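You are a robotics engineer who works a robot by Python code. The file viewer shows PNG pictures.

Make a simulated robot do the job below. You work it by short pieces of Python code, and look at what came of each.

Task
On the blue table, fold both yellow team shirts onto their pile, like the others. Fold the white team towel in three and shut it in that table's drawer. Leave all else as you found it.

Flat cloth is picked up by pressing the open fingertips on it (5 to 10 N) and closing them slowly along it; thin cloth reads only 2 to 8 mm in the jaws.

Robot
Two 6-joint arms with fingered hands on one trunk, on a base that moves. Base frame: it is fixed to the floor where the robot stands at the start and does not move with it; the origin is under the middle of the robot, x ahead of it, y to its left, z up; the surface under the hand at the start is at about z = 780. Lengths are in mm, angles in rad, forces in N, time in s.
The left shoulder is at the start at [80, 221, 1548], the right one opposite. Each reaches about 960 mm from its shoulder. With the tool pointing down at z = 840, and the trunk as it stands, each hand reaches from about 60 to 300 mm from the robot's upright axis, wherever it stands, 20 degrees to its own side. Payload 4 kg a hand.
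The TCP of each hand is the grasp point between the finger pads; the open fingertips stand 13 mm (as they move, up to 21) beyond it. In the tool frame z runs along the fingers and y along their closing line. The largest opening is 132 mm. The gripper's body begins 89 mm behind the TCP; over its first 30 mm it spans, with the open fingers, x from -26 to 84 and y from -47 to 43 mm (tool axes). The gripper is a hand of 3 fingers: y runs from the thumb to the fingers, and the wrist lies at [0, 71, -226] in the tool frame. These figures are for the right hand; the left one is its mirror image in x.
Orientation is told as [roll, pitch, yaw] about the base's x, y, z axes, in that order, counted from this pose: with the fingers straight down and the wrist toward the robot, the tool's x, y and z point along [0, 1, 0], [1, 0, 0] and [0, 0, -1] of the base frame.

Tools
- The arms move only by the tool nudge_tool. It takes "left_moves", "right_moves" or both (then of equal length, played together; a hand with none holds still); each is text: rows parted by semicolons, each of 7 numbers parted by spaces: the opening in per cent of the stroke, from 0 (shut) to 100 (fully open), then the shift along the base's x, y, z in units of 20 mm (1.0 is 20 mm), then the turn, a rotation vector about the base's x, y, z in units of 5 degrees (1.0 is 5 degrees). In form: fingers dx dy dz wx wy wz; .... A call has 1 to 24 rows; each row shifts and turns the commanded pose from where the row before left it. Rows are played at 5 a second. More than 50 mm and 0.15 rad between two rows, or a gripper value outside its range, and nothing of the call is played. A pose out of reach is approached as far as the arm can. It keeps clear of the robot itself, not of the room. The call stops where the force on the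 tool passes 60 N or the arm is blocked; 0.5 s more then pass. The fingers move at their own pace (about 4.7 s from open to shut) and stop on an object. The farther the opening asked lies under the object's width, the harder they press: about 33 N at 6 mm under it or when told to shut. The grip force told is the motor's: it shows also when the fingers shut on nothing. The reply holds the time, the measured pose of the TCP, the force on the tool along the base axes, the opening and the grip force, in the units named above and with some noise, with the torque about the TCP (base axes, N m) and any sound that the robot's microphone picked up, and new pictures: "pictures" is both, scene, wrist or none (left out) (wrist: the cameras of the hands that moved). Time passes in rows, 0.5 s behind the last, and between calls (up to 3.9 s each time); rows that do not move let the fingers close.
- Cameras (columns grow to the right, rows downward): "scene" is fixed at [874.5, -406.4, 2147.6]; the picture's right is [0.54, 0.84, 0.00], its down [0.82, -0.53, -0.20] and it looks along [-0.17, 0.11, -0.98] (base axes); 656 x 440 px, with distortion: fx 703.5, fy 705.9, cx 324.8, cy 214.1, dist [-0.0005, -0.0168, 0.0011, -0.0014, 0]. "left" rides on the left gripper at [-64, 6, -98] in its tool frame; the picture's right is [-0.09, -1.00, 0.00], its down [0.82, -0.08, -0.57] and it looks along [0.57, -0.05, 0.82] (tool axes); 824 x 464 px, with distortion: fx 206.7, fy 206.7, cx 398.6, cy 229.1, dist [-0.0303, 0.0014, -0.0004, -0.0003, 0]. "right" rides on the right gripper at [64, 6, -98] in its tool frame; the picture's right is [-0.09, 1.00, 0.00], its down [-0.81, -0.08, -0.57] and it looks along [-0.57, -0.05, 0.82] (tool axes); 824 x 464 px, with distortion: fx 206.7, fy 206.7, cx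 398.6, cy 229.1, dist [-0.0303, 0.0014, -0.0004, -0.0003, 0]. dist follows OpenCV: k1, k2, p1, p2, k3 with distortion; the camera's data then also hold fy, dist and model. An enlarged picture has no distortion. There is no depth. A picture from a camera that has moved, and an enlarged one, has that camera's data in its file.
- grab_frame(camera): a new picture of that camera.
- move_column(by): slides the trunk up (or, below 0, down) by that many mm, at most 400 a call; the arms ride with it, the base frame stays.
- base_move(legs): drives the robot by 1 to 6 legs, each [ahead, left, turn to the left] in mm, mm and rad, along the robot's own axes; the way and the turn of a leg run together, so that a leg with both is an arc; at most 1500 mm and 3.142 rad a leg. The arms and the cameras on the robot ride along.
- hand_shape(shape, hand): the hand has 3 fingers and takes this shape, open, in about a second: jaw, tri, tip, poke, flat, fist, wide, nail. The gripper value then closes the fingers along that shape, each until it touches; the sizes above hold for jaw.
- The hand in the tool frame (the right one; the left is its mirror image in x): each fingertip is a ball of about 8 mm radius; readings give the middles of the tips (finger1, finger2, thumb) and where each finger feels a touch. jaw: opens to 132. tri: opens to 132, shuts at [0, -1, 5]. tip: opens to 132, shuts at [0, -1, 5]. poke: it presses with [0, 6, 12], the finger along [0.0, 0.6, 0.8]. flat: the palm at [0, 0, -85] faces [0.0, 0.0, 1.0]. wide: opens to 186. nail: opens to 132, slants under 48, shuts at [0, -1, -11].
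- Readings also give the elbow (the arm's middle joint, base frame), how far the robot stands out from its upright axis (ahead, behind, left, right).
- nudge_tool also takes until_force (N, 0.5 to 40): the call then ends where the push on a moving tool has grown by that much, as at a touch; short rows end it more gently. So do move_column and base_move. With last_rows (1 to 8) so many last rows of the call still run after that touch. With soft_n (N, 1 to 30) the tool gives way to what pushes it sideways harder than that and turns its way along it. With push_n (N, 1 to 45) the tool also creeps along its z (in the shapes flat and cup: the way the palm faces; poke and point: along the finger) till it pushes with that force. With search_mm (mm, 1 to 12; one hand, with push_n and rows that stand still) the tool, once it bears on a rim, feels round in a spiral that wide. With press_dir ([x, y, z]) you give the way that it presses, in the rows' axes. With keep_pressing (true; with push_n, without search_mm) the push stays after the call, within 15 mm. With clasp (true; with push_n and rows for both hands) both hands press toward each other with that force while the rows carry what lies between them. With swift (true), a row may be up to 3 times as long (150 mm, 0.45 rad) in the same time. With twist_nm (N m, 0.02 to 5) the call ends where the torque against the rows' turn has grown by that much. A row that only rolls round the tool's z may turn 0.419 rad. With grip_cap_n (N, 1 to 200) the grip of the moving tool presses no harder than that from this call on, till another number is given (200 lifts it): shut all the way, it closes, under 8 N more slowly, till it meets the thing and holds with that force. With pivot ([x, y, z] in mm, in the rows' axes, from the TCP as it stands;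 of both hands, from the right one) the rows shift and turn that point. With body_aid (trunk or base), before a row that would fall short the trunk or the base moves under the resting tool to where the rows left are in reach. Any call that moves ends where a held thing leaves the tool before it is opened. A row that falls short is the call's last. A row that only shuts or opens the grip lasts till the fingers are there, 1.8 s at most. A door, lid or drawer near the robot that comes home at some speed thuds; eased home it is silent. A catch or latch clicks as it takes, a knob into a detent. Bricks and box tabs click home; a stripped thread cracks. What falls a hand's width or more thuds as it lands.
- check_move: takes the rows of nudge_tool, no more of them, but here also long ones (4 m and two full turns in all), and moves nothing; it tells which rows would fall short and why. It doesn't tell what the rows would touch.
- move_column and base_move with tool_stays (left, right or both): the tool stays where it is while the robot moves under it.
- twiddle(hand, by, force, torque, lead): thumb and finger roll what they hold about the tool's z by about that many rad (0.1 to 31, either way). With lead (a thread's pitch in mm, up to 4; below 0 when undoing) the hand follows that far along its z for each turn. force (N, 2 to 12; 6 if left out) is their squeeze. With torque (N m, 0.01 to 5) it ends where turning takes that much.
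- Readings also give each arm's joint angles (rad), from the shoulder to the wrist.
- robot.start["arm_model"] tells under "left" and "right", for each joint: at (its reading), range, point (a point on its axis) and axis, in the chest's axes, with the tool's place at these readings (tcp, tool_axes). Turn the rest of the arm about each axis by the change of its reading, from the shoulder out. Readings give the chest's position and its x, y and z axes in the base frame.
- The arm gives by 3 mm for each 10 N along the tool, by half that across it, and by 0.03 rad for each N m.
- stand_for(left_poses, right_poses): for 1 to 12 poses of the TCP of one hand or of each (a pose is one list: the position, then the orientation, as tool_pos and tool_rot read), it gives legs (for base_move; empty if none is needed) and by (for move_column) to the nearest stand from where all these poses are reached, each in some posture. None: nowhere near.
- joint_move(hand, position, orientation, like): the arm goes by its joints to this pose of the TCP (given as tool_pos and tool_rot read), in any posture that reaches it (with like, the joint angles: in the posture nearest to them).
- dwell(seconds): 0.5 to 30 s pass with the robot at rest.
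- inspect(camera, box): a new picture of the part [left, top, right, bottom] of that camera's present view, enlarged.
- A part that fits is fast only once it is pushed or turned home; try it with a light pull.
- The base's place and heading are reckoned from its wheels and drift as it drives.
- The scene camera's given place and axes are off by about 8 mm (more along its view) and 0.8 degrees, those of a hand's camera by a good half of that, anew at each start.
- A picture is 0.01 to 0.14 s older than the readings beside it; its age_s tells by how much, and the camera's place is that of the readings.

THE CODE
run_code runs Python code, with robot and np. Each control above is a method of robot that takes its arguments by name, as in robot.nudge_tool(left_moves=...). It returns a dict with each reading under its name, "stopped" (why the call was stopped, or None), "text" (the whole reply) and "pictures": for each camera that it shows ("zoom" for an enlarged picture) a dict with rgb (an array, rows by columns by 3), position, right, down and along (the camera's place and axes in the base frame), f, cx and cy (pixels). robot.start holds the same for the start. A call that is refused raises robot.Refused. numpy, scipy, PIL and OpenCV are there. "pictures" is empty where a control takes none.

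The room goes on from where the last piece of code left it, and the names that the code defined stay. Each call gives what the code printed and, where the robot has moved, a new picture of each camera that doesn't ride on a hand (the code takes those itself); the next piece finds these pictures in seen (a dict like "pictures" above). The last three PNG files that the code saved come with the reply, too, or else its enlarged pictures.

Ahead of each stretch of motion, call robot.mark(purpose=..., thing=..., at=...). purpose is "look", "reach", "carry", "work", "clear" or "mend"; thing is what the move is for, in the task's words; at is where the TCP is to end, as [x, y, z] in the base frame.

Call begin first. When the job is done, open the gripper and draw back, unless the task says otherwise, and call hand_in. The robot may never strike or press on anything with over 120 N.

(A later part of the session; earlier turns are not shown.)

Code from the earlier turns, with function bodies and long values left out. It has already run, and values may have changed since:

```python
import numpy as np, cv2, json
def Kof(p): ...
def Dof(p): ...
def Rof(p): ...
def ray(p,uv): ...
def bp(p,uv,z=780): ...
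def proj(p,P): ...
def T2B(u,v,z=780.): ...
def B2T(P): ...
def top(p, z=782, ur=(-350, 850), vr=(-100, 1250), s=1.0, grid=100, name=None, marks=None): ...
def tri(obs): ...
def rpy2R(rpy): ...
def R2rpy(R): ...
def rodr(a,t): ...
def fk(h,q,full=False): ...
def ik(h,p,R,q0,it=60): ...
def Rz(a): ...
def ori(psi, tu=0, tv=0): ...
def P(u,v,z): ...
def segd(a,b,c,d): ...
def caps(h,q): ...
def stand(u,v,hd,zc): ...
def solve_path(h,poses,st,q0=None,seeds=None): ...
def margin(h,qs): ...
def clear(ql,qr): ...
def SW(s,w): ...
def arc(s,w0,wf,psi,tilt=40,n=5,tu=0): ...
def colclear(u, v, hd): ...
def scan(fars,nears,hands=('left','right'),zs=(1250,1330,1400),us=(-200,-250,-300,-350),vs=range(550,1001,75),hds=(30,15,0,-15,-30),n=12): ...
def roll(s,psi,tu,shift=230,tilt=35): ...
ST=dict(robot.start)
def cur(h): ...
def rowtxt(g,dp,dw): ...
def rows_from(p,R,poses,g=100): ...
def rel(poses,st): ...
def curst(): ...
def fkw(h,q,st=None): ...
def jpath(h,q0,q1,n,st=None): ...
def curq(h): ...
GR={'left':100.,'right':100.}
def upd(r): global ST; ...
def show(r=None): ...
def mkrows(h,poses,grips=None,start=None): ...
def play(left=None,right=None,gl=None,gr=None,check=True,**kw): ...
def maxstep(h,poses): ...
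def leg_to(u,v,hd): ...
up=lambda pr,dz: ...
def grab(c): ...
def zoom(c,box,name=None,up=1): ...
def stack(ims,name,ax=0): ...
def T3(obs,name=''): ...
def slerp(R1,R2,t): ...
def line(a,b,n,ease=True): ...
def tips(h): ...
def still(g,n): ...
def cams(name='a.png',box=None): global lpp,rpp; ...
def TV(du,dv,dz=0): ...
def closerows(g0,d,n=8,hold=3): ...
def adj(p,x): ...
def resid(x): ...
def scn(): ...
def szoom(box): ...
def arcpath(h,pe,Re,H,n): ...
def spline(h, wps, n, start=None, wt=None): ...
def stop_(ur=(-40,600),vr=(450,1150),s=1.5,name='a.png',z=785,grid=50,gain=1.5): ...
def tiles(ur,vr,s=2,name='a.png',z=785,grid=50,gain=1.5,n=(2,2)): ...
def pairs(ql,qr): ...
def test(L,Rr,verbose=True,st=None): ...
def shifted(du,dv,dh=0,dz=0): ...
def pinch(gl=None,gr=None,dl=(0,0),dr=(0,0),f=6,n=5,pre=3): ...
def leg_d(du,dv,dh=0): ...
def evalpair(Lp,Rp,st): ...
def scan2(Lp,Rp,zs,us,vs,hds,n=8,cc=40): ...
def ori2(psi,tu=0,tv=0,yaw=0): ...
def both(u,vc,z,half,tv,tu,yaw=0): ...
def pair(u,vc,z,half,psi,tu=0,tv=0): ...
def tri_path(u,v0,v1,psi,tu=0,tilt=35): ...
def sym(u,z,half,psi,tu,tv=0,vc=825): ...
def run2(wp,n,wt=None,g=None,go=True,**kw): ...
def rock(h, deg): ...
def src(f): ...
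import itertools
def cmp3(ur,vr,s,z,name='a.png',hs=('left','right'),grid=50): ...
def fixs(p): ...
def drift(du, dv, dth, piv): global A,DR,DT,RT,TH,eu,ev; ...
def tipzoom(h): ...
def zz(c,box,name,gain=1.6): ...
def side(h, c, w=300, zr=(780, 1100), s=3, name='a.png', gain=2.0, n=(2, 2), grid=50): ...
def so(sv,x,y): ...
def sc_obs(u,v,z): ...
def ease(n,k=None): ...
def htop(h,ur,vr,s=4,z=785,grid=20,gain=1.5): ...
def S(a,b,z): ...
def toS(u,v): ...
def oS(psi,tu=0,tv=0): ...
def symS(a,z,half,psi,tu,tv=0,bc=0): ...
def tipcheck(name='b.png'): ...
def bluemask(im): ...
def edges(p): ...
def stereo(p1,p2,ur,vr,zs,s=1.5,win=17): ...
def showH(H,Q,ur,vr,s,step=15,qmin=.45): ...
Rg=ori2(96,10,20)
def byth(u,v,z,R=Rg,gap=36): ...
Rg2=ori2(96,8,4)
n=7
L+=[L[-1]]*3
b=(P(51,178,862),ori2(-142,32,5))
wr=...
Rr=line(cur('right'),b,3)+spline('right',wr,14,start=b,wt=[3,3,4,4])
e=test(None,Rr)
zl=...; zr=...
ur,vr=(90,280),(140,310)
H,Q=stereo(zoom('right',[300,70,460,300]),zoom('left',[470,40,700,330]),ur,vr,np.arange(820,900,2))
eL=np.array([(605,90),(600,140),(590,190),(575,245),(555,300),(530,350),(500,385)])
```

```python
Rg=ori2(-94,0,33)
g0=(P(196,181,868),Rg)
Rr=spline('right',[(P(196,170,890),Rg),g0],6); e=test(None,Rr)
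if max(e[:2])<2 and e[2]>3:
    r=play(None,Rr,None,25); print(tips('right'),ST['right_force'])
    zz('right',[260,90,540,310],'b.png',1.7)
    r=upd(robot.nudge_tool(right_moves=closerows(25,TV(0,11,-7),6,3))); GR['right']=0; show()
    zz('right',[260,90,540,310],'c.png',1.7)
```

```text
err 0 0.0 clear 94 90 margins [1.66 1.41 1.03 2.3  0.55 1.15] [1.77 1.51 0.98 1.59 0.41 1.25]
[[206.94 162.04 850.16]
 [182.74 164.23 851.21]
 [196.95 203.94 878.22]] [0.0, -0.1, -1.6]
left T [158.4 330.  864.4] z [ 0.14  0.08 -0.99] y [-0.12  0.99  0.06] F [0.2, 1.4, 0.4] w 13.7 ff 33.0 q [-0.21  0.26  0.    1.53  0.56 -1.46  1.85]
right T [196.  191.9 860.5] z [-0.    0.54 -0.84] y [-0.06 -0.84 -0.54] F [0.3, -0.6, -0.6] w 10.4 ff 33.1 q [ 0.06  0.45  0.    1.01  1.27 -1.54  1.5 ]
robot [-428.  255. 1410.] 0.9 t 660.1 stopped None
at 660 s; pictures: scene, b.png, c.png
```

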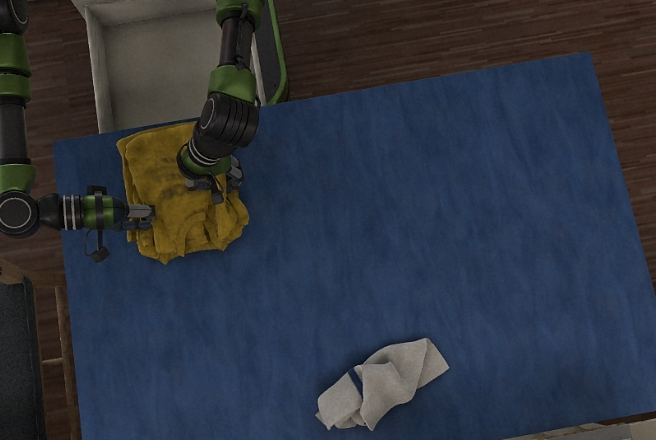

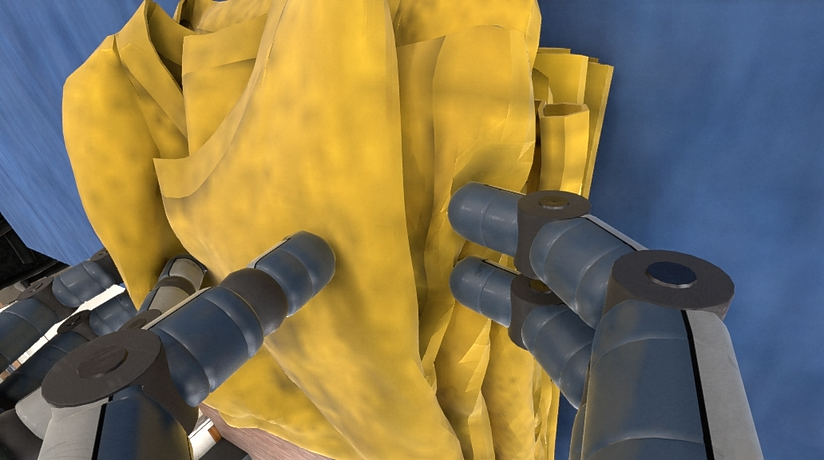

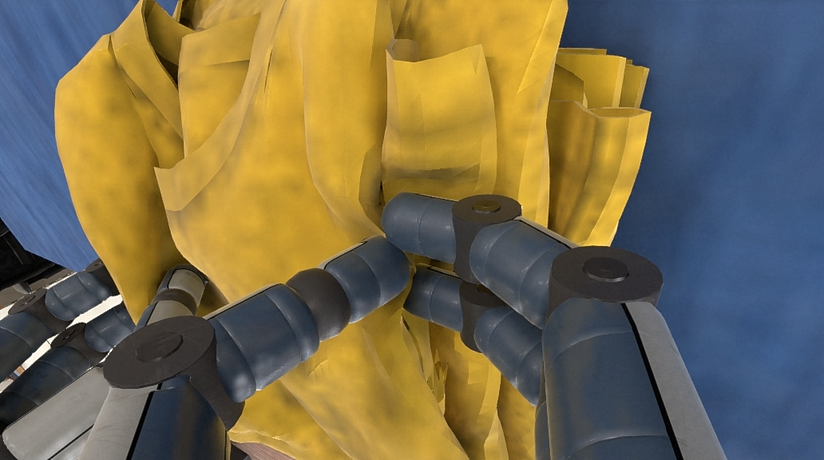

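```python
wp=[((P(160,329,872),ori2(96,8,-14)),(P(197,178,874),ori2(-94,0,33))),((P(162,328,868),ori2(96,8,-34)),(P(197,160,868),ori2(-94,0,33)))]
r=run2(wp,8,g=0)
tiles((-20,330),(80,440),s=2.4,name='a.png',z=850,grid=50,n=(1,1))
cams('b.png',box=[180,40,660,360])
```

```text
err 0.0 0.1 clear 85 94 margins [1.68 1.41 1.05 1.56 0.48 1.18] [1.75 1.61 0.96 1.59 0.41 1.48]
left T [161.6 327.6 867.8] z [ 0.11 -0.56 -0.82] y [-0.02  0.82 -0.57] F [1.7, -0.9, 0.4] w 13.1 ff 32.6 q [ 0.06  0.28  0.    1.27  1.31 -1.54  1.47]
right T [197.4 161.2 867.5] z [ 0.    0.54 -0.84] y [-0.07 -0.84 -0.54] F [1.1, 1.6, -2.1] w 9.5 ff 33.3 q [ 0.12  0.45  0.    1.03  1.27 -1.59  1.5 ]
robot [-428.  255. 1410.] 0.9 t 662.3 stopped None
   left joints allow a turn about the tool's z of [0.873, -1.222]
   right joints allow a turn about the tool's z of [1.222, -0.873]
   stops so far 1
at 666 s; pictures: scene, a.png, b.png
```

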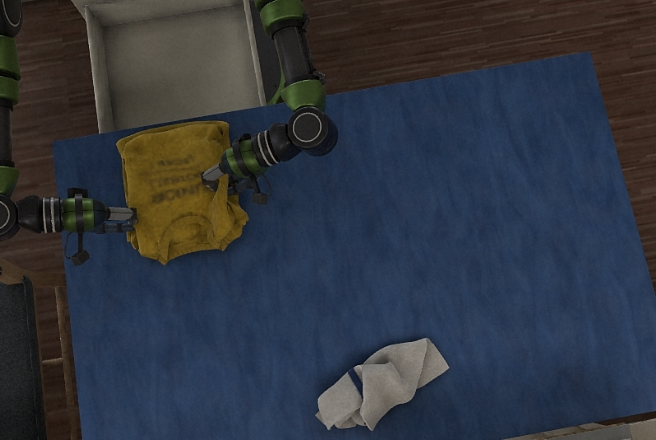

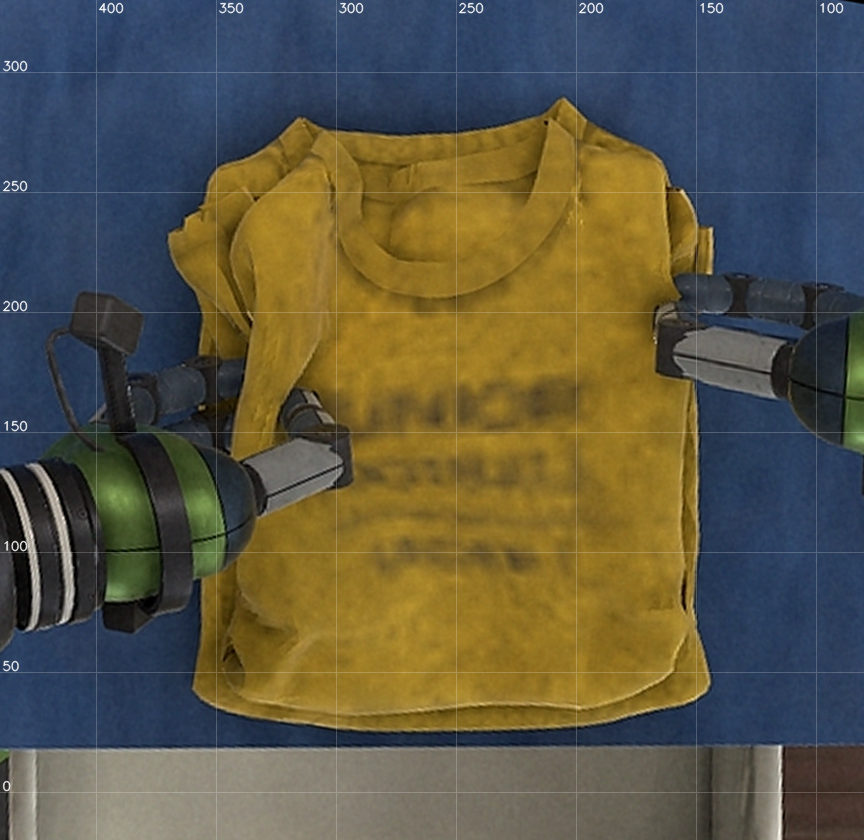

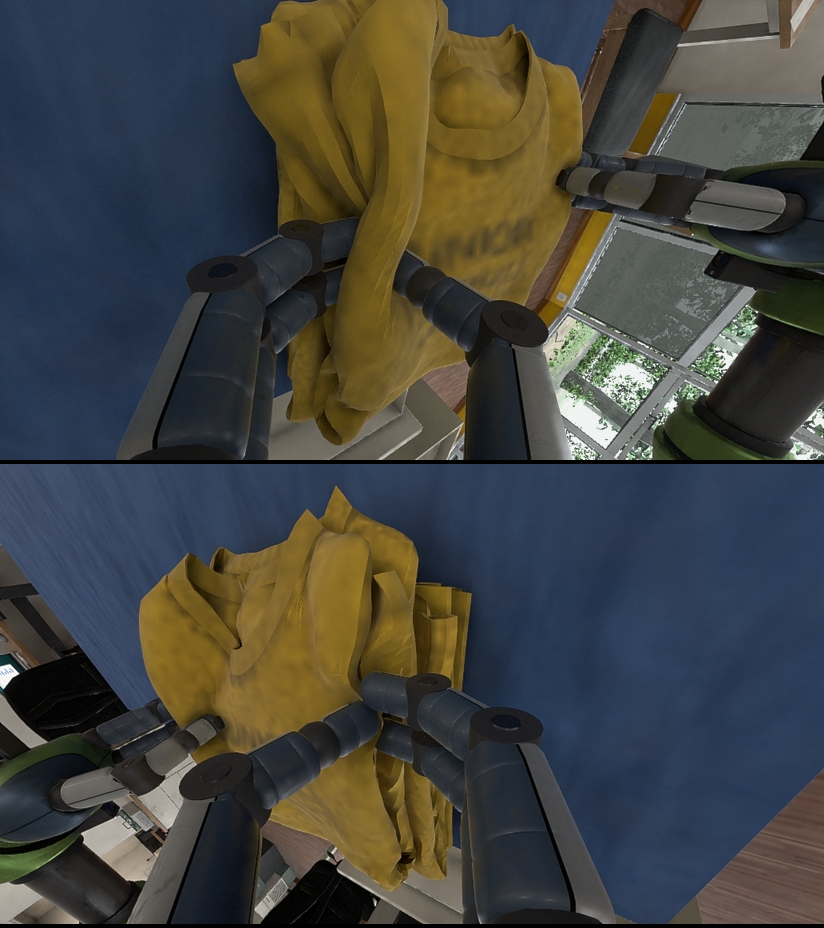

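```python
Rl=ori2(96,8,-30)
print(tips('left'))
th=tips('left')[2]
L=[byth(th[0],th[1]+1,th[2],Rl,g_) for g_ in (15,20,25)]
L+=spline('left',[byth(th[0],th[1]+18,th[2]+2,Rl,26),byth(th[0],th[1]+42,th[2]-1,Rl,26),byth(th[0],th[1]+70,th[2]+25,ori2(98,8,-22),26)],9,start=L[-1])
e=test(L,None)
if max(e[:2])<2 and e[2]>3:
    robot.mark(purpose='clear',thing='folded yellow team shirt 2',at=list(map(float,L[-1][0])))
    r=play(L,None,[14,20,26]+[26]*9,None); show()
    tiles((-20,330),(80,440),s=2.4,name='a.png',z=850,grid=50,n=(1,1))
    cams('b.png',box=[180,40,660,360])
```

```text
[[173.53 335.13 860.77]
 [149.53 331.47 860.16]
 [161.87 318.83 872.51]]
err 0.4 0 clear 116 122 margins [1.69 1.42 1.13 1.63 0.37 1.41] [1.75 1.6  1.   1.59 0.41 1.5 ]
left T [159.6 414.2 890.2] z [ 0.14 -0.38 -0.92] y [-0.09  0.92 -0.39] F [1.4, 0.2, -0.6] w 33.7 ff 0.1 q [ 0.18  0.26  0.    1.46  1.11 -1.64  1.6 ]
right T [197.4 160.8 867.8] z [ 0.    0.54 -0.84] y [-0.07 -0.84 -0.54] F [1.1, 0.7, -2.2] w 9.4 ff 33.2 q [ 0.12  0.45  0.    1.03  1.27 -1.59  1.5 ]
robot [-428.  255. 1410.] 0.9 t 670.3 stopped None
at 670 s; pictures: scene, a.png, b.png
```

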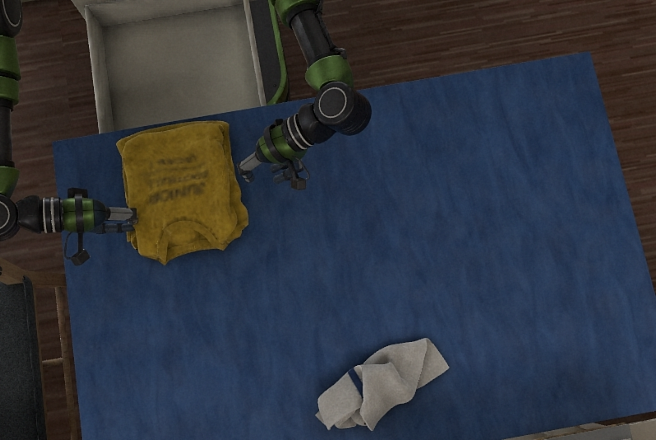

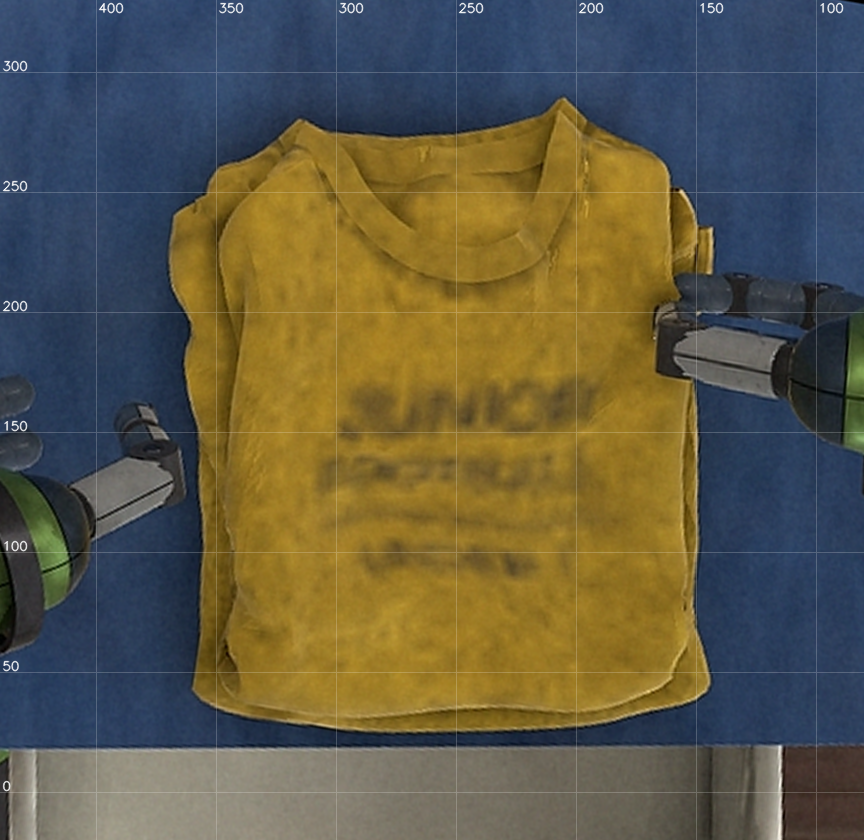

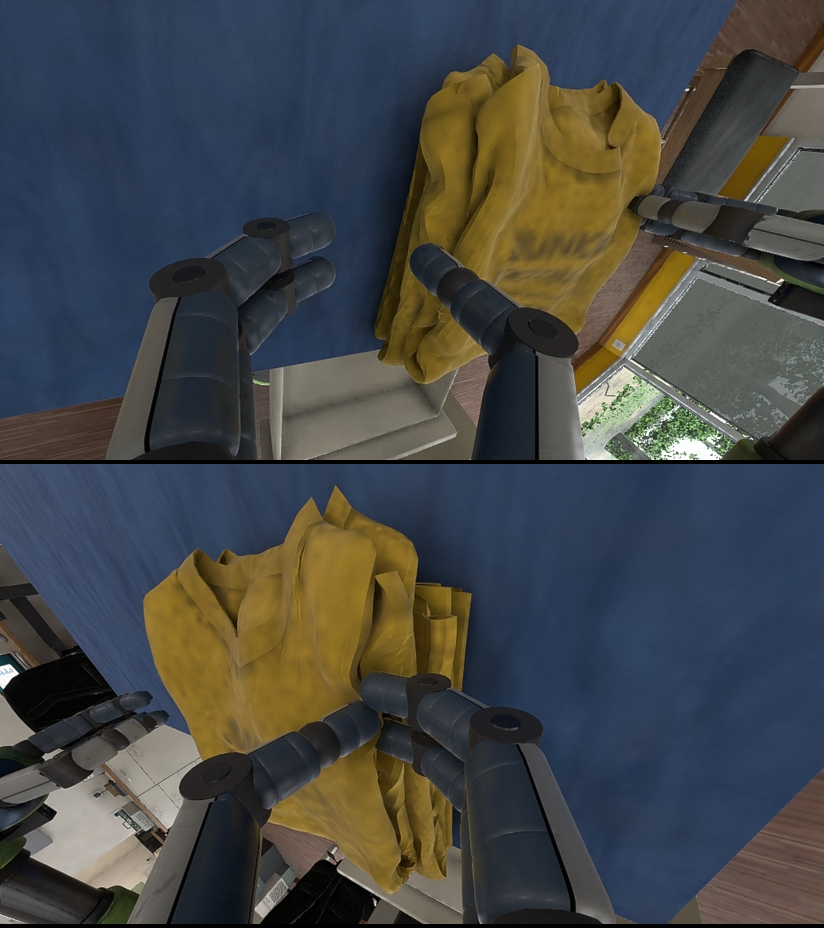

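```python
b=(P(197,157,865),ori2(-94,0,33))
Rr=line(cur('right'),b,3)+spline('right',[(P(197,128,874),ori2(-94,0,33)),(P(185,95,915),ori2(-100,4,22)),(P(130,70,975),ori2(-120,10,6))],10,start=b)
L=[cur('left')]*5+line(cur('left'),(P(110,450,975),ori2(120,10,-6)),8)
e=test(L,Rr)
if max(e[:2])<2 and e[2]>3:
    robot.mark(purpose='clear',thing='folded yellow team shirt 2',at=list(map(float,Rr[-1][0])))
    r=play(L,Rr,26,[10,20,22]+[22]*10); show()
    tiles((-20,330),(80,440),s=2.4,name='a.png',z=850,grid=50,n=(1,1))
    cams('b.png',box=[180,40,720,360])
    tiles((470,680),(400,720),s=4,name='c.png',z=800,grid=50,gain=1.3,n=(1,2))
```

```text
err 0.1 0.2 clear 198 87 margins [1.7  1.26 0.57 1.76 0.37 0.87] [1.68 1.29 0.61 1.59 0.35 0.86]
left T [110.1 449.8 975.1] z [ 0.17 -0.11 -0.98] y [-0.47  0.86 -0.18] F [0.9, 0.6, -0.2] w 33.7 ff 0.0 q [ 0.14  0.1   0.    2.01  0.77 -1.61  2.13]
right T [130.1  70.4 975.6] z [ 0.18  0.11 -0.98] y [-0.48 -0.86 -0.19] F [-0.7, 0.8, -1.2] w 29.0 ff 0.0 q [ 0.14  0.13  0.    1.97  0.76 -1.58  2.14]
robot [-428.  255. 1410.] 0.9 t 673.4 stopped None
at 673 s; pictures: scene, a.png, b.png, c.png
```

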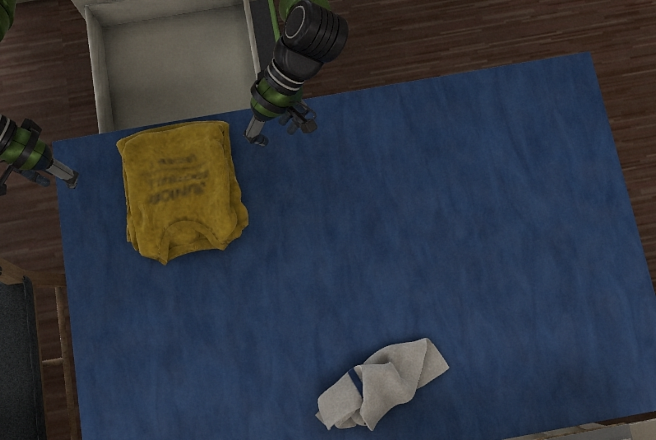

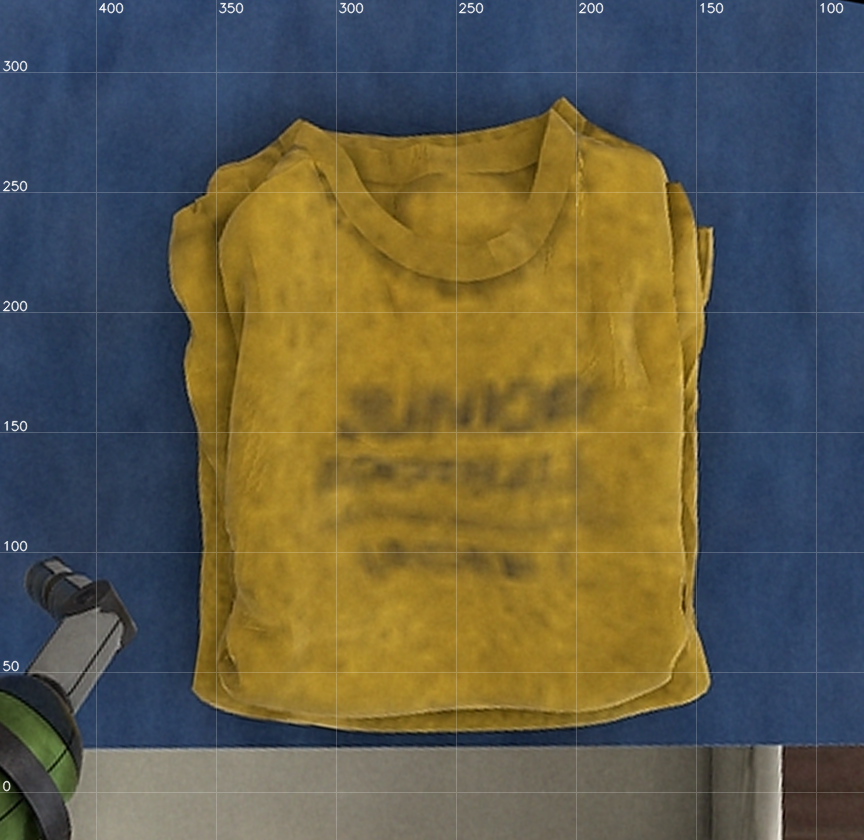

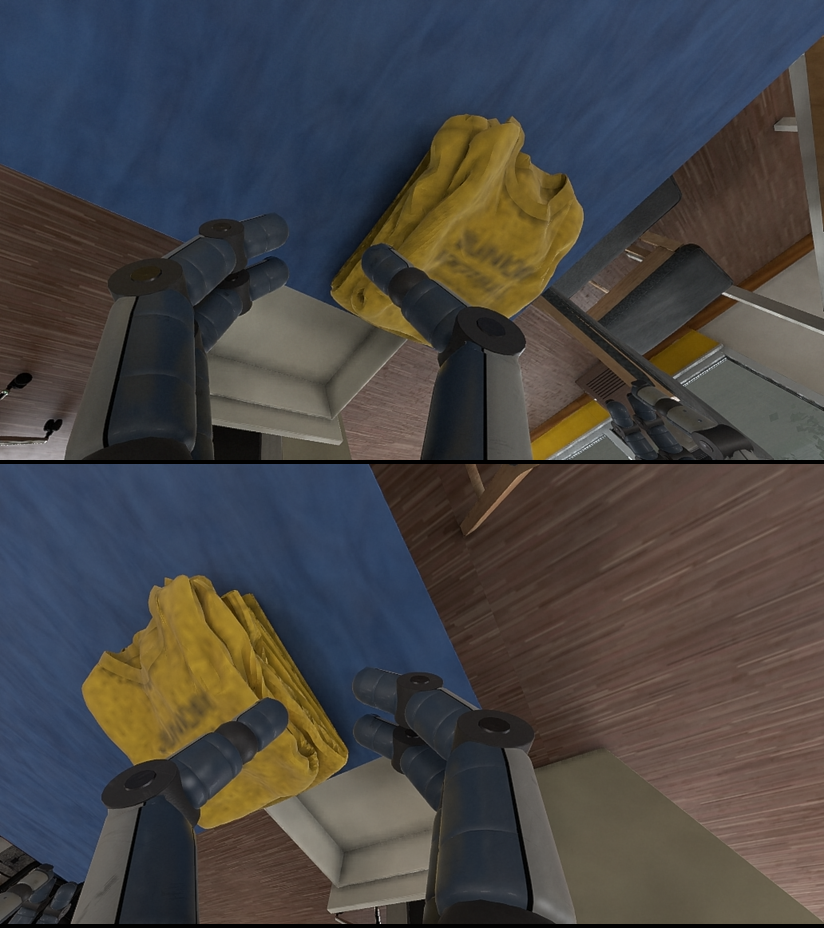

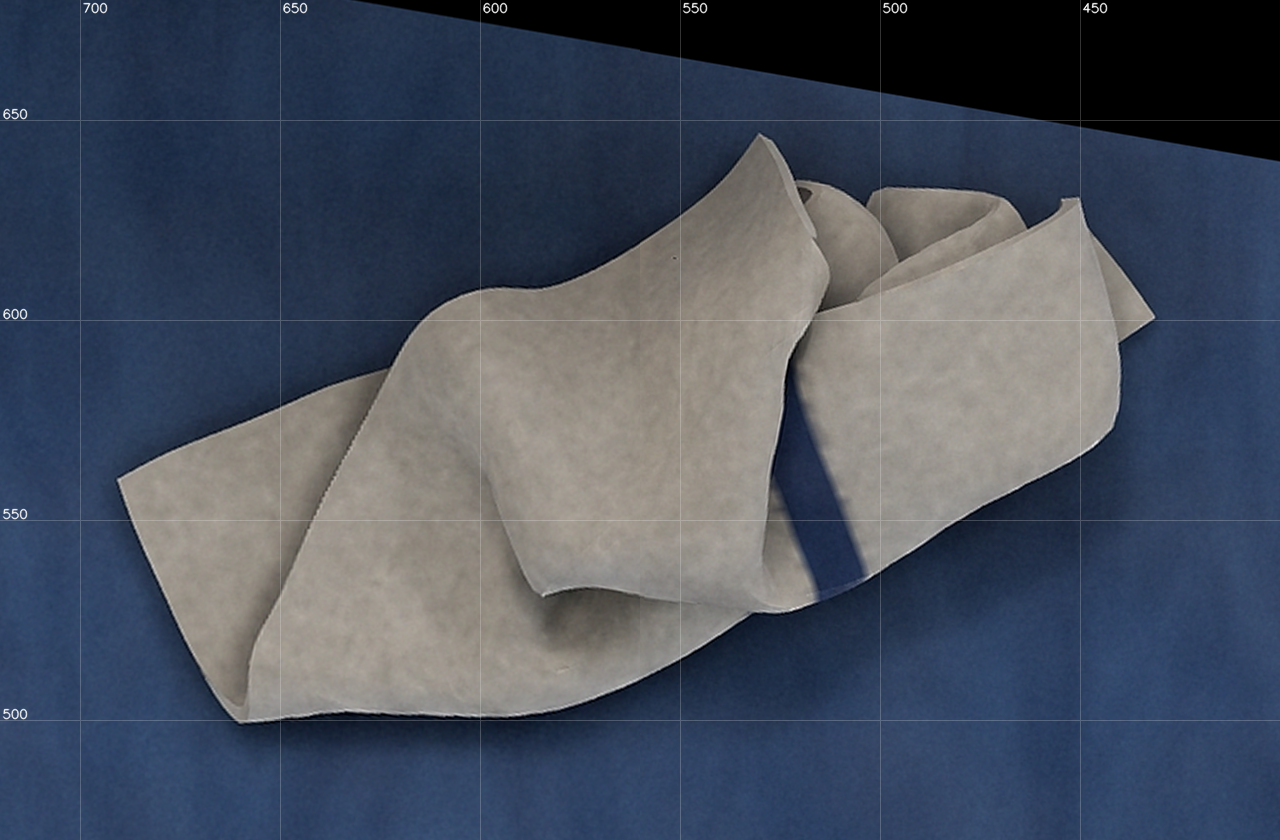

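```python
zl=zz('left',[400,110,640,290],'a.png',1.8); zr=zz('right',[220,110,440,310],'b.png',1.8)
ur,vr=(20,300),(130,380)
H,Q=stereo(szoom([110,115,260,275]),zoom('right',[220,110,440,310]),ur,vr,np.arange(800,900,2)); showH(H,Q,ur,vr,1.5,20,.5)
H,Q=stereo(szoom([110,115,260,275]),zoom('left',[400,110,640,290]),ur,vr,np.arange(800,900,2)); showH(H,Q,ur,vr,1.5,20,.5)
```

```text
375  355  335  315  295  275  255  235  215  195  175  155  135
 295    .    .  848    .    .    .  820    .    .    .    .    .    .
 275    .  852  850    .  818  822  820    .    .    .  894    .    .
 255    .  854  864  894  838    .    .    .    .    .  846    .    .
 235  882  864  864    .    .    .    .    .    .  804    .  826    .
 215    .    .  800    .    .  880    .    .    .    .    .  826  848
 195    .  864  876    .    .    .  826  868    .  848  868  874  810
 175    .    .    .    .  866    .  884    .  880  880    .    .  810
 155    .    .    .    .    .  886  894  892    .    .    .    .  810
 135    .    .    .    .    .    .    .    .    .  866    .    .  810
 115    .  822  830    .  882    .    .    .    .    .    .    .  812
  95  872  872    .    .    .    .    .    .    .    .    .  860  814
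  75    .    .    .    .    .    .    .    .    .    .    .    .  816
  55    .  898    .  830    .    .    .    .    .    .  874    .  820
  35  880  884  888  892  896  824  836  844    .    .    .  806    .
      375  355  335  315  295  275  255  235  215  195  175  155  135
 295    .    .    .    .    .    .  838    .    .    .  852  820    .
 275    .    .  838  830    .    .  806  802  800    .    .    .    .
 255    .    .  892    .    .    .    .    .  834    .  876    .    .
 235    .  844    .    .  850  832    .    .    .    .  874    .    .
 215  824  852    .  802    .  838  850  850    .    .    .    .    .
 195  826  830  866    .    .  848  826    .    .  866    .  866    .
 175  820  834  864    .  856    .    .    .  832  860    .    .  818
 155  818  882  860  864    .    .  868  842    .  832    .    .    .
 135    .  806    .    .    .    .  852  850  850    .    .  864  822
 115  806  806  802    .    .    .  898    .    .    .    .    .    .
  95  800  802    .    .    .    .    .    .    .    .    .    .    .
  75    .  802    .    .    .    .    .    .    .    .    .    .    .
  55    .  800  890    .    .    .    .    .    .    .  876    .    .
  35    .  806    .  862  864    .    .    .    .  868  864  860    .
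at 673 s; pictures: a.png, b.png
```

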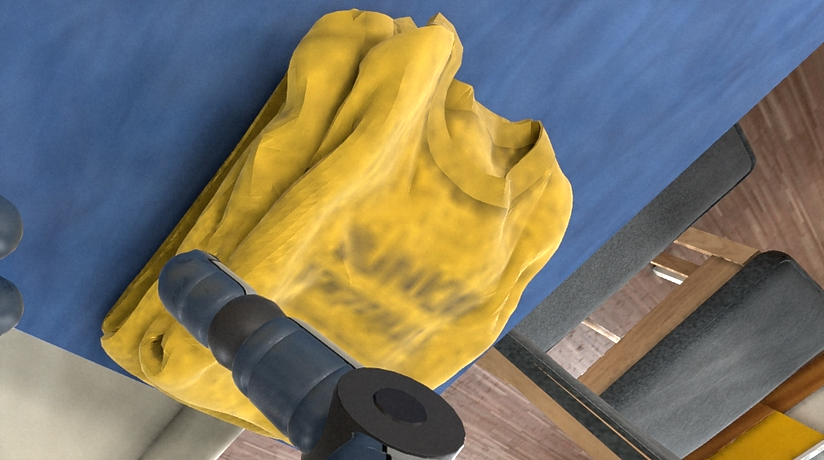

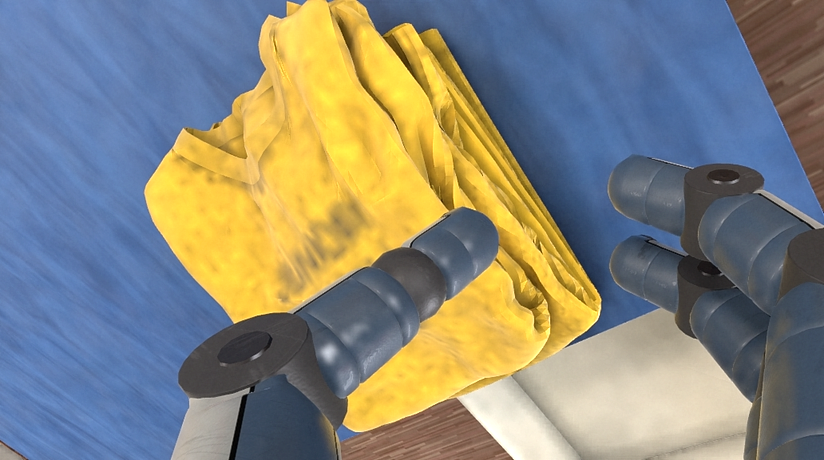

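```python
for zc,u,v in itertools.product((1410,1350,1290),(-190,-130,-70),(680,720)):
    out=[]
    for (pl,tl),(pr,tr) in [((80,5),(-120,25)),((100,8),(-150,20)),((80,10),(-100,30))]:
        e=evalpair([(P(555,680,797),ori2(pl,tl,0))],[(P(635,535,832),ori2(pr,tr,0))],stand(u,v,0,zc)); out.append(e and e[:3])
    print(zc,u,v,round(colclear(u,v,0)),out)
zz('right',[60,20,220,240],'a.png',1.3)
cams('b.png')
```

```text
1410 -190 680 90 [None, None, None]
1410 -190 720 130 [None, None, None]
1410 -130 680 90 [None, (49, 169, np.float64(0.35)), (43, 188, np.float64(0.14))]
1410 -130 720 130 [None, (49, 177, np.float64(0.19)), None]
1410 -70 680 90 [(43, 129, np.float64(0.57)), (49, 116, np.float64(0.62)), (43, 129, np.float64(0.69))]
1410 -70 720 130 [(43, 138, np.float64(0.48)), (49, 114, np.float64(0.7)), (43, 128, np.float64(0.61))]
1350 -190 680 90 [None, None, None]
1350 -190 720 130 [None, None, None]
1350 -130 680 90 [(43, 172, np.float64(0.38)), (49, 158, np.float64(0.57)), (43, 173, np.float64(0.55))]
1350 -130 720 130 [(43, 182, np.float64(0.24)), (49, 158, np.float64(0.57)), (43, 173, np.float64(0.45))]
1350 -70 680 90 [(43, 126, np.float64(0.53)), (49, 112, np.float64(0.51)), (43, 123, np.float64(0.57))]
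1350 -70 720 130 [(43, 135, np.float64(0.59)), (49, 110, np.float64(0.61)), (43, 121, np.float64(0.63))]
1290 -190 680 90 [None, (49, 208, np.float64(0.42)), (43, 227, np.float64(0.22))]
1290 -190 720 130 [None, (49, 208, np.float64(0.29)), None]
1290 -130 680 90 [(43, 173, np.float64(0.49)), (49, 156, np.float64(0.48)), (43, 169, np.float64(0.52))]
1290 -130 720 130 [(43, 183, np.float64(0.55)), (49, 154, np.float64(0.56)), (43, 167, np.float64(0.58))]
1290 -70 680 90 [(43, 131, np.float64(0.39)), (49, 115, np.float64(0.43)), (43, 125, np.float64(0.44))]
1290 -70 720 130 [(43, 136, np.float64(0.45)), (49, 111, np.float64(0.52)), (43, 122, np.float64(0.5))]
at 673 s; pictures: a.png, b.png
```

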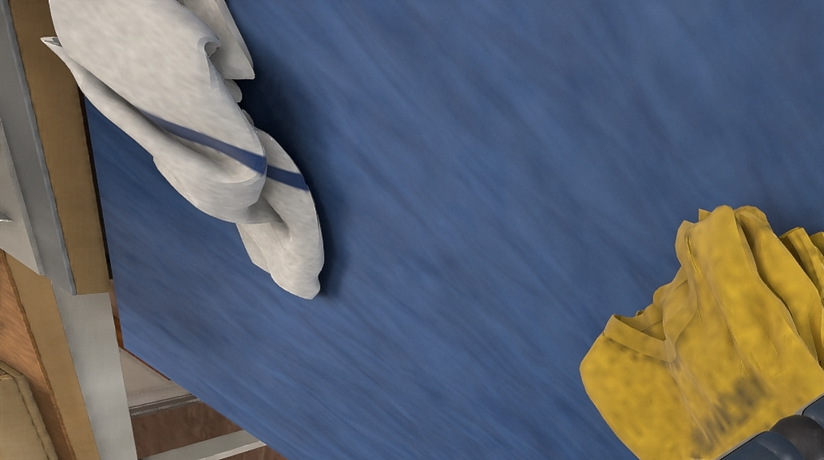

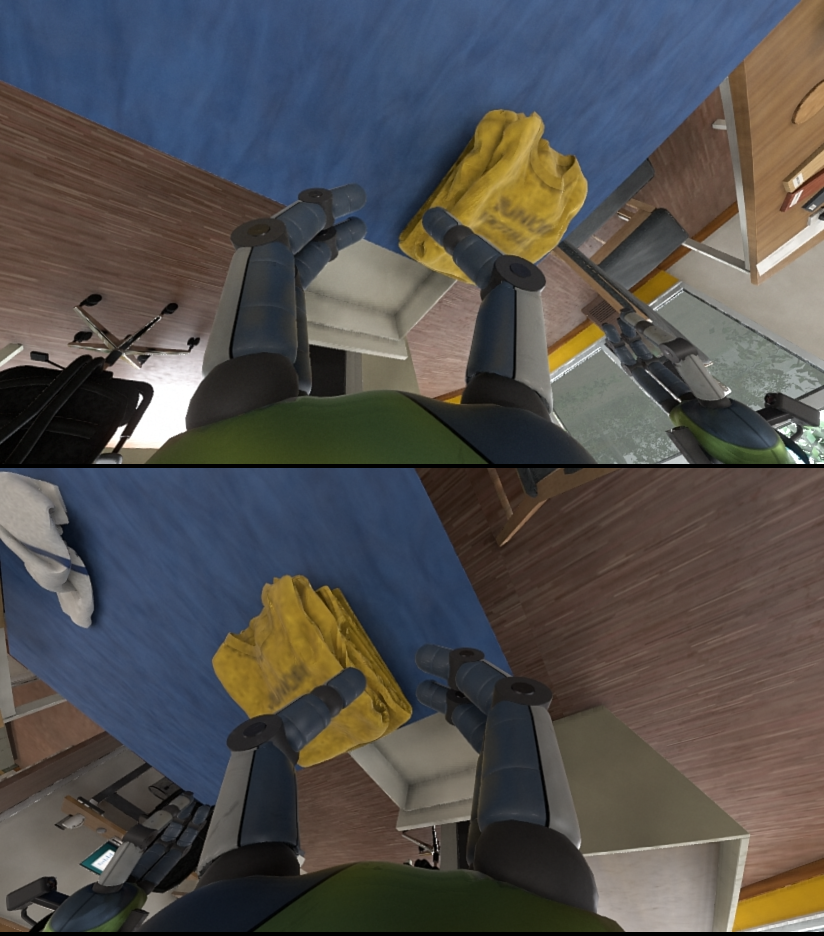

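```python
print('cab floor corner',B2T(bp(rpp,[(604,240),(540,252)],0)).round())
c=B2T(bp(rpp,[(604,240)],0))[0]
for z in (600,700,800,900): print(z,B2T(bp(rpp,[(748,366),(590,386)],z)).round().tolist())
zz('right',[340,220,824,464],'a.png',1.3); zz('left',[280,220,480,400],'b.png',1.3)
```

```text
cab floor corner [[-824. -384.    0.]
 [-762.  -85.    0.]]
600 [[-928.0, -431.0, 600.0], [-935.0, -7.0, 600.0]]
700 [[-698.0, -336.0, 700.0], [-704.0, -1.0, 700.0]]
800 [[-468.0, -241.0, 800.0], [-472.0, 5.0, 800.0]]
900 [[-238.0, -146.0, 900.0], [-241.0, 11.0, 900.0]]
at 673 s; pictures: a.png, b.png
```

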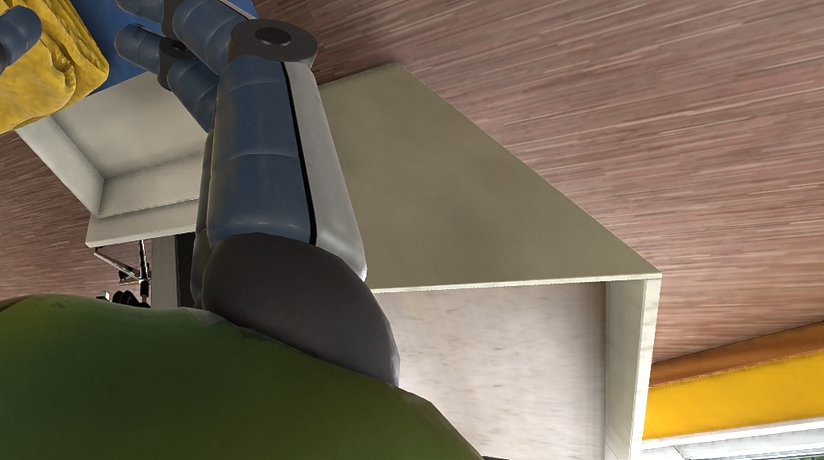

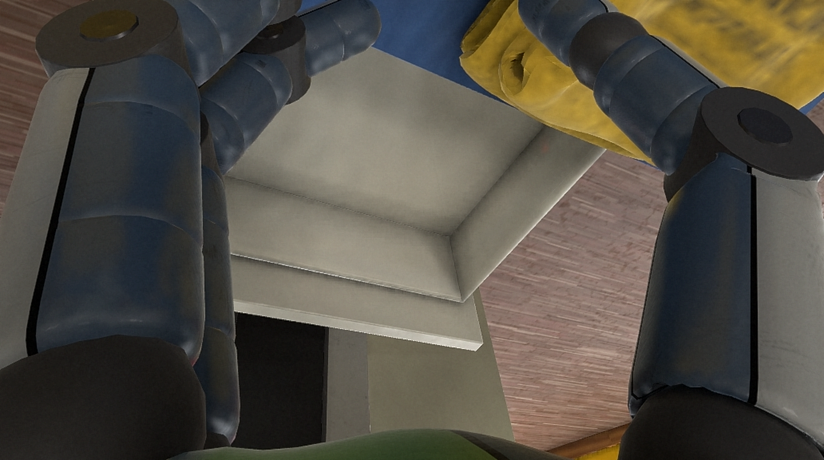

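```python
l1=leg_to(-424,600,0); l2=[325.,100.,0.]
print([colclear(-424+325*t,600+100*t,0).round() for t in np.linspace(0,1,8)])
robot.mark(purpose='reach',thing='white team towel',at=list(map(float,P(555,680,800))))
r=upd(robot.base_move(legs=[l1,l2])); show(r)
cams('b.png'); tipcheck('c.png')
E={c:edges(p) for c,p in [('left',grab('left')),('right',grab('right'))]}
for c,e in E.items():
    for k,v in e.items():
        if len(v): print(c,k,v.round(0).tolist()[::2])
```

```text
[np.float64(95.0), np.float64(53.0), np.float64(39.0), np.float64(53.0), np.float64(67.0), np.float64(81.0), np.float64(96.0), np.float64(110.0)]
left T [455.8 880.7 974.6] z [ 0.17 -0.11 -0.98] y [-0.46  0.87 -0.18] F [0.9, 0.7, -0.2] w 33.7 ff 0.2 q [ 0.14  0.1   0.    2.01  0.77 -1.61  2.13]
right T [468.4 500.4 975. ] z [ 0.18  0.11 -0.98] y [-0.49 -0.85 -0.18] F [-0.1, 0.6, -0.9] w 29.0 ff 0.2 q [ 0.14  0.13  0.    1.98  0.76 -1.58  2.14]
robot [ -84.  691. 1410.] -0.4 t 678.2 stopped None
   stops so far 1
left near [[12.0, 370.0], [10.0, 430.0], [10.0, 490.0], [8.0, 550.0], [8.0, 610.0], [6.0, 670.0], [-2.0, 730.0], [4.0, 1000.0], [4.0, 1060.0]]
left far [[698.0, 40.0], [700.0, 100.0], [704.0, 160.0], [702.0, 220.0], [702.0, 280.0], [702.0, 340.0], [702.0, 400.0], [702.0, 460.0], [702.0, 520.0], [702.0, 580.0], [702.0, 640.0], [702.0, 700.0], [702.0, 760.0], [696.0, 820.0]]
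left right [[240.0, 34.0], [300.0, 32.0], [390.0, 26.0], [450.0, 28.0], [510.0, 24.0], [570.0, 34.0], [630.0, 38.0]]
left left [[30.0, 1112.0], [90.0, 1112.0], [150.0, 1112.0], [210.0, 1112.0], [270.0, 1112.0], [330.0, 1112.0], [390.0, 1114.0], [450.0, 1114.0], [510.0, 1072.0]]
right near [[6.0, 370.0], [6.0, 430.0], [8.0, 700.0], [10.0, 760.0], [10.0, 820.0], [12.0, 880.0], [10.0, 940.0], [12.0, 1000.0], [14.0, 1060.0]]
right far [[688.0, 520.0], [714.0, 580.0], [714.0, 640.0], [716.0, 700.0], [716.0, 760.0], [716.0, 820.0], [716.0, 880.0], [718.0, 940.0], [716.0, 1000.0], [718.0, 1060.0]]
right left [[30.0, 1112.0], [90.0, 1112.0], [150.0, 1112.0], [510.0, 1110.0], [570.0, 1110.0], [630.0, 1106.0]]
at 678 s; pictures: scene, b.png, c.png
```

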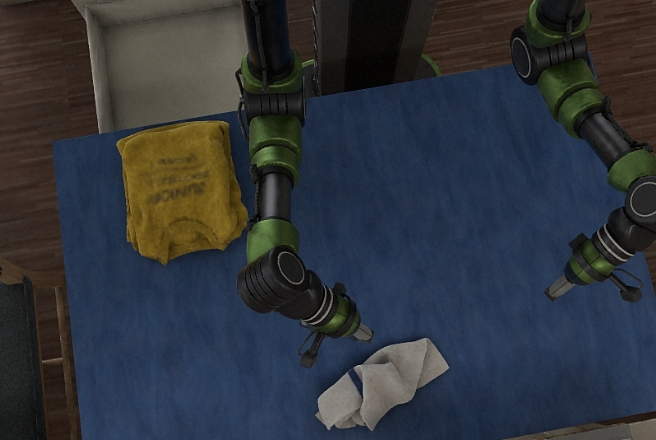

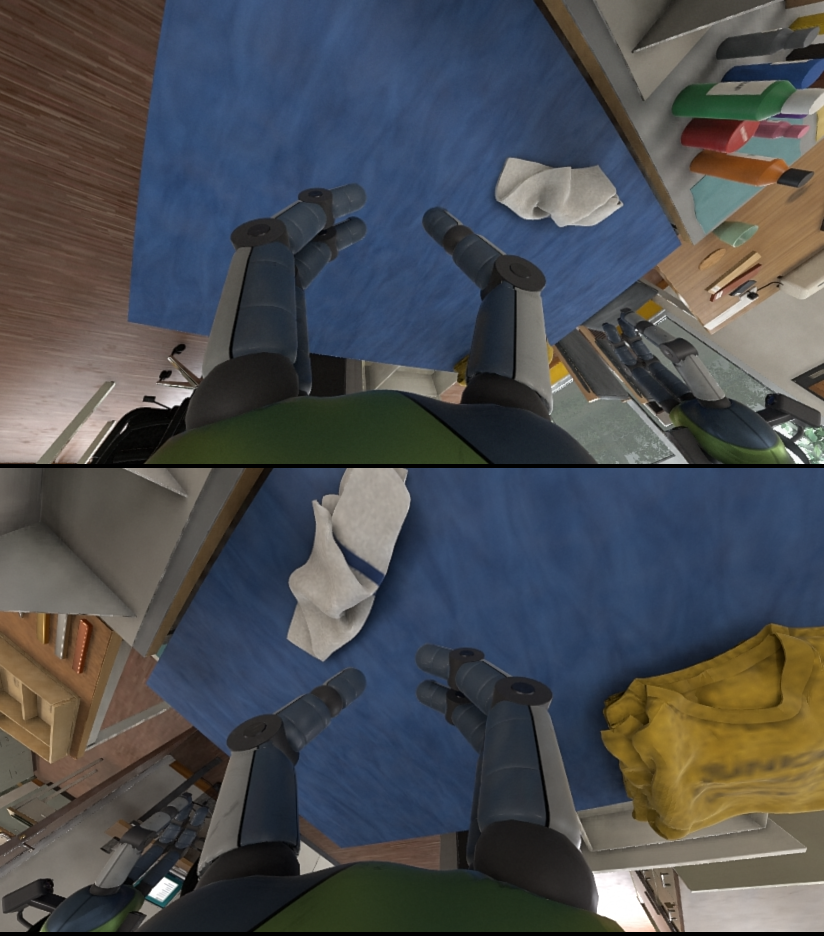

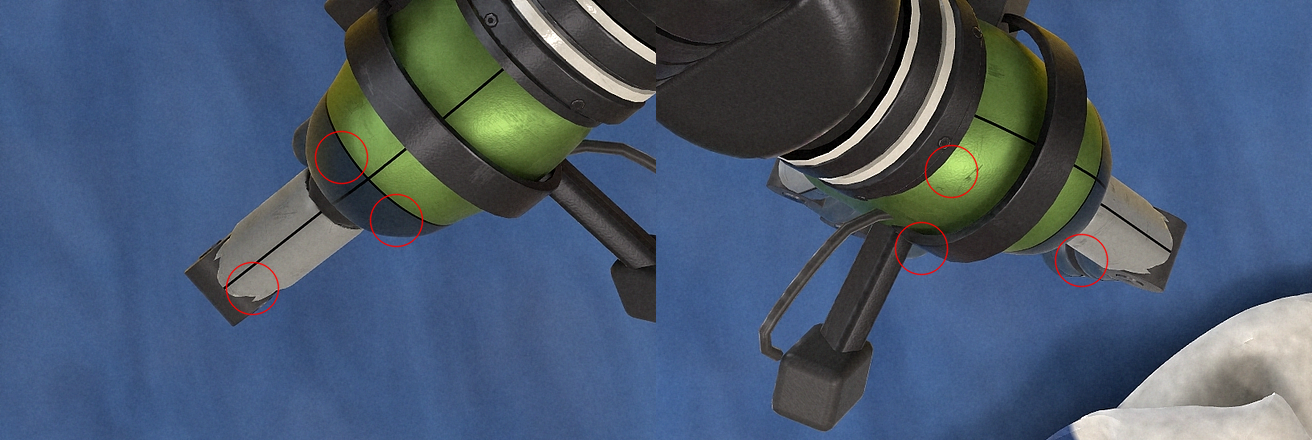

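```python
zl=zz('left',[480,140,640,240],'a.png',1.2); zr=zz('right',[260,0,430,200],'b.png',1.2)
zs=zz('scene',[305,330,460,435],'c.png',1.3)
```

```text
at 678 s; pictures: a.png, b.png, c.png
```

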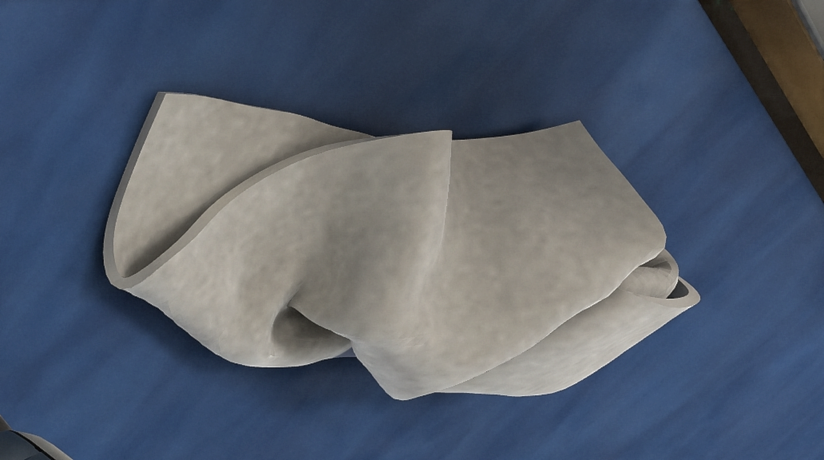

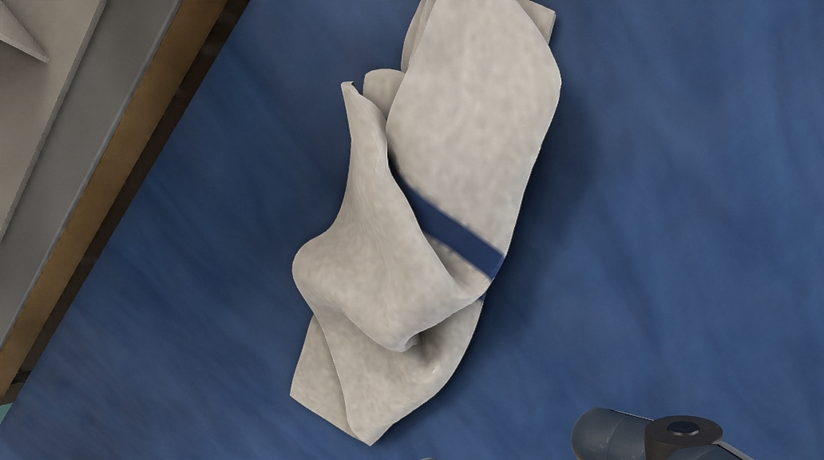

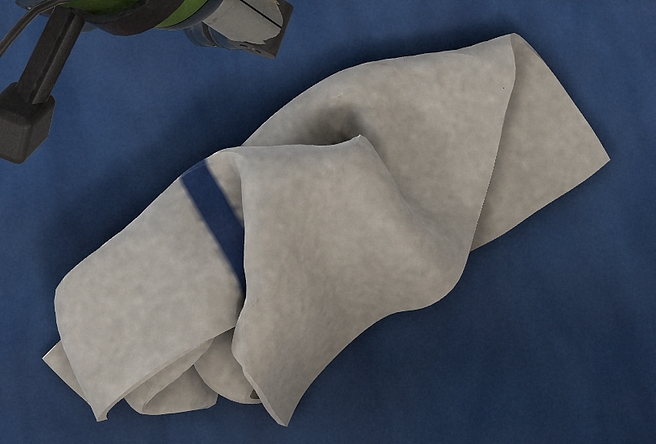

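```python
T3([(zl,(166,93)),(zr,(291,396))],'C1 hands')
print(B2T(bp(zs,[(609,160)],786)),B2T(bp(zl,[(166,93)],786)),B2T(bp(zr,[(291,396)],786)))
drift(6,4,0.0,(500,700))
zs=szoom([305,330,460,435])
T3([(zl,(166,93)),(zr,(291,396)),(zs,(609,160))],'C1')
T3([(zl,(451,131)),(zr,(293,270)),(zs,(448,292))],'edge bump')
T3([(zl,(581,122)),(zr,(345,83)),(zs,(286,425))],'C2?')
T3([(zl,(451,131)),(zr,(345,83)),(zs,(286,425))],'C2 alt')
T3([(zl,(581,122)),(zs,(103,420))],'C3 alt')
T3([(zl,(128,288)),(zr,(370,445)),(zs,(513,34))],'roll')
T3([(zl,(292,305)),(zr,(405,350)),(zs,(360,137))],'knob')
T3([(zr,(555,13)),(zs,(43,358))],'C4')
```

```text
C1 hands [568.3 697.  781.8] [4.2 4.2]
[[561.31 692.7  786.  ]] [[562.95 701.05 786.  ]] [[571.63 694.24 786.  ]]
C1 [562.  693.2 781.9] [4.  4.5 0.6]
edge bump [603.1 608.2 809.8] [2.6 2.8 0.7]
C2? [647.9 529.4 786. ] [3.8 4.1 1.6]
C2 alt [647.3 533.7 756. ] [22.2 18.6  4.1]
C3 alt [654.2 457.8 734.1] [17.6 17.6]
roll [501.4 659.6 793.4] [3.  4.3 1.6]
knob [533.1 586.9 794.3] [4.2 4.9 1.9]
C4 [601.3 430.6 792.9] [1.1 1.1]
at 678 s; pictures: 1117_zoom.png
```

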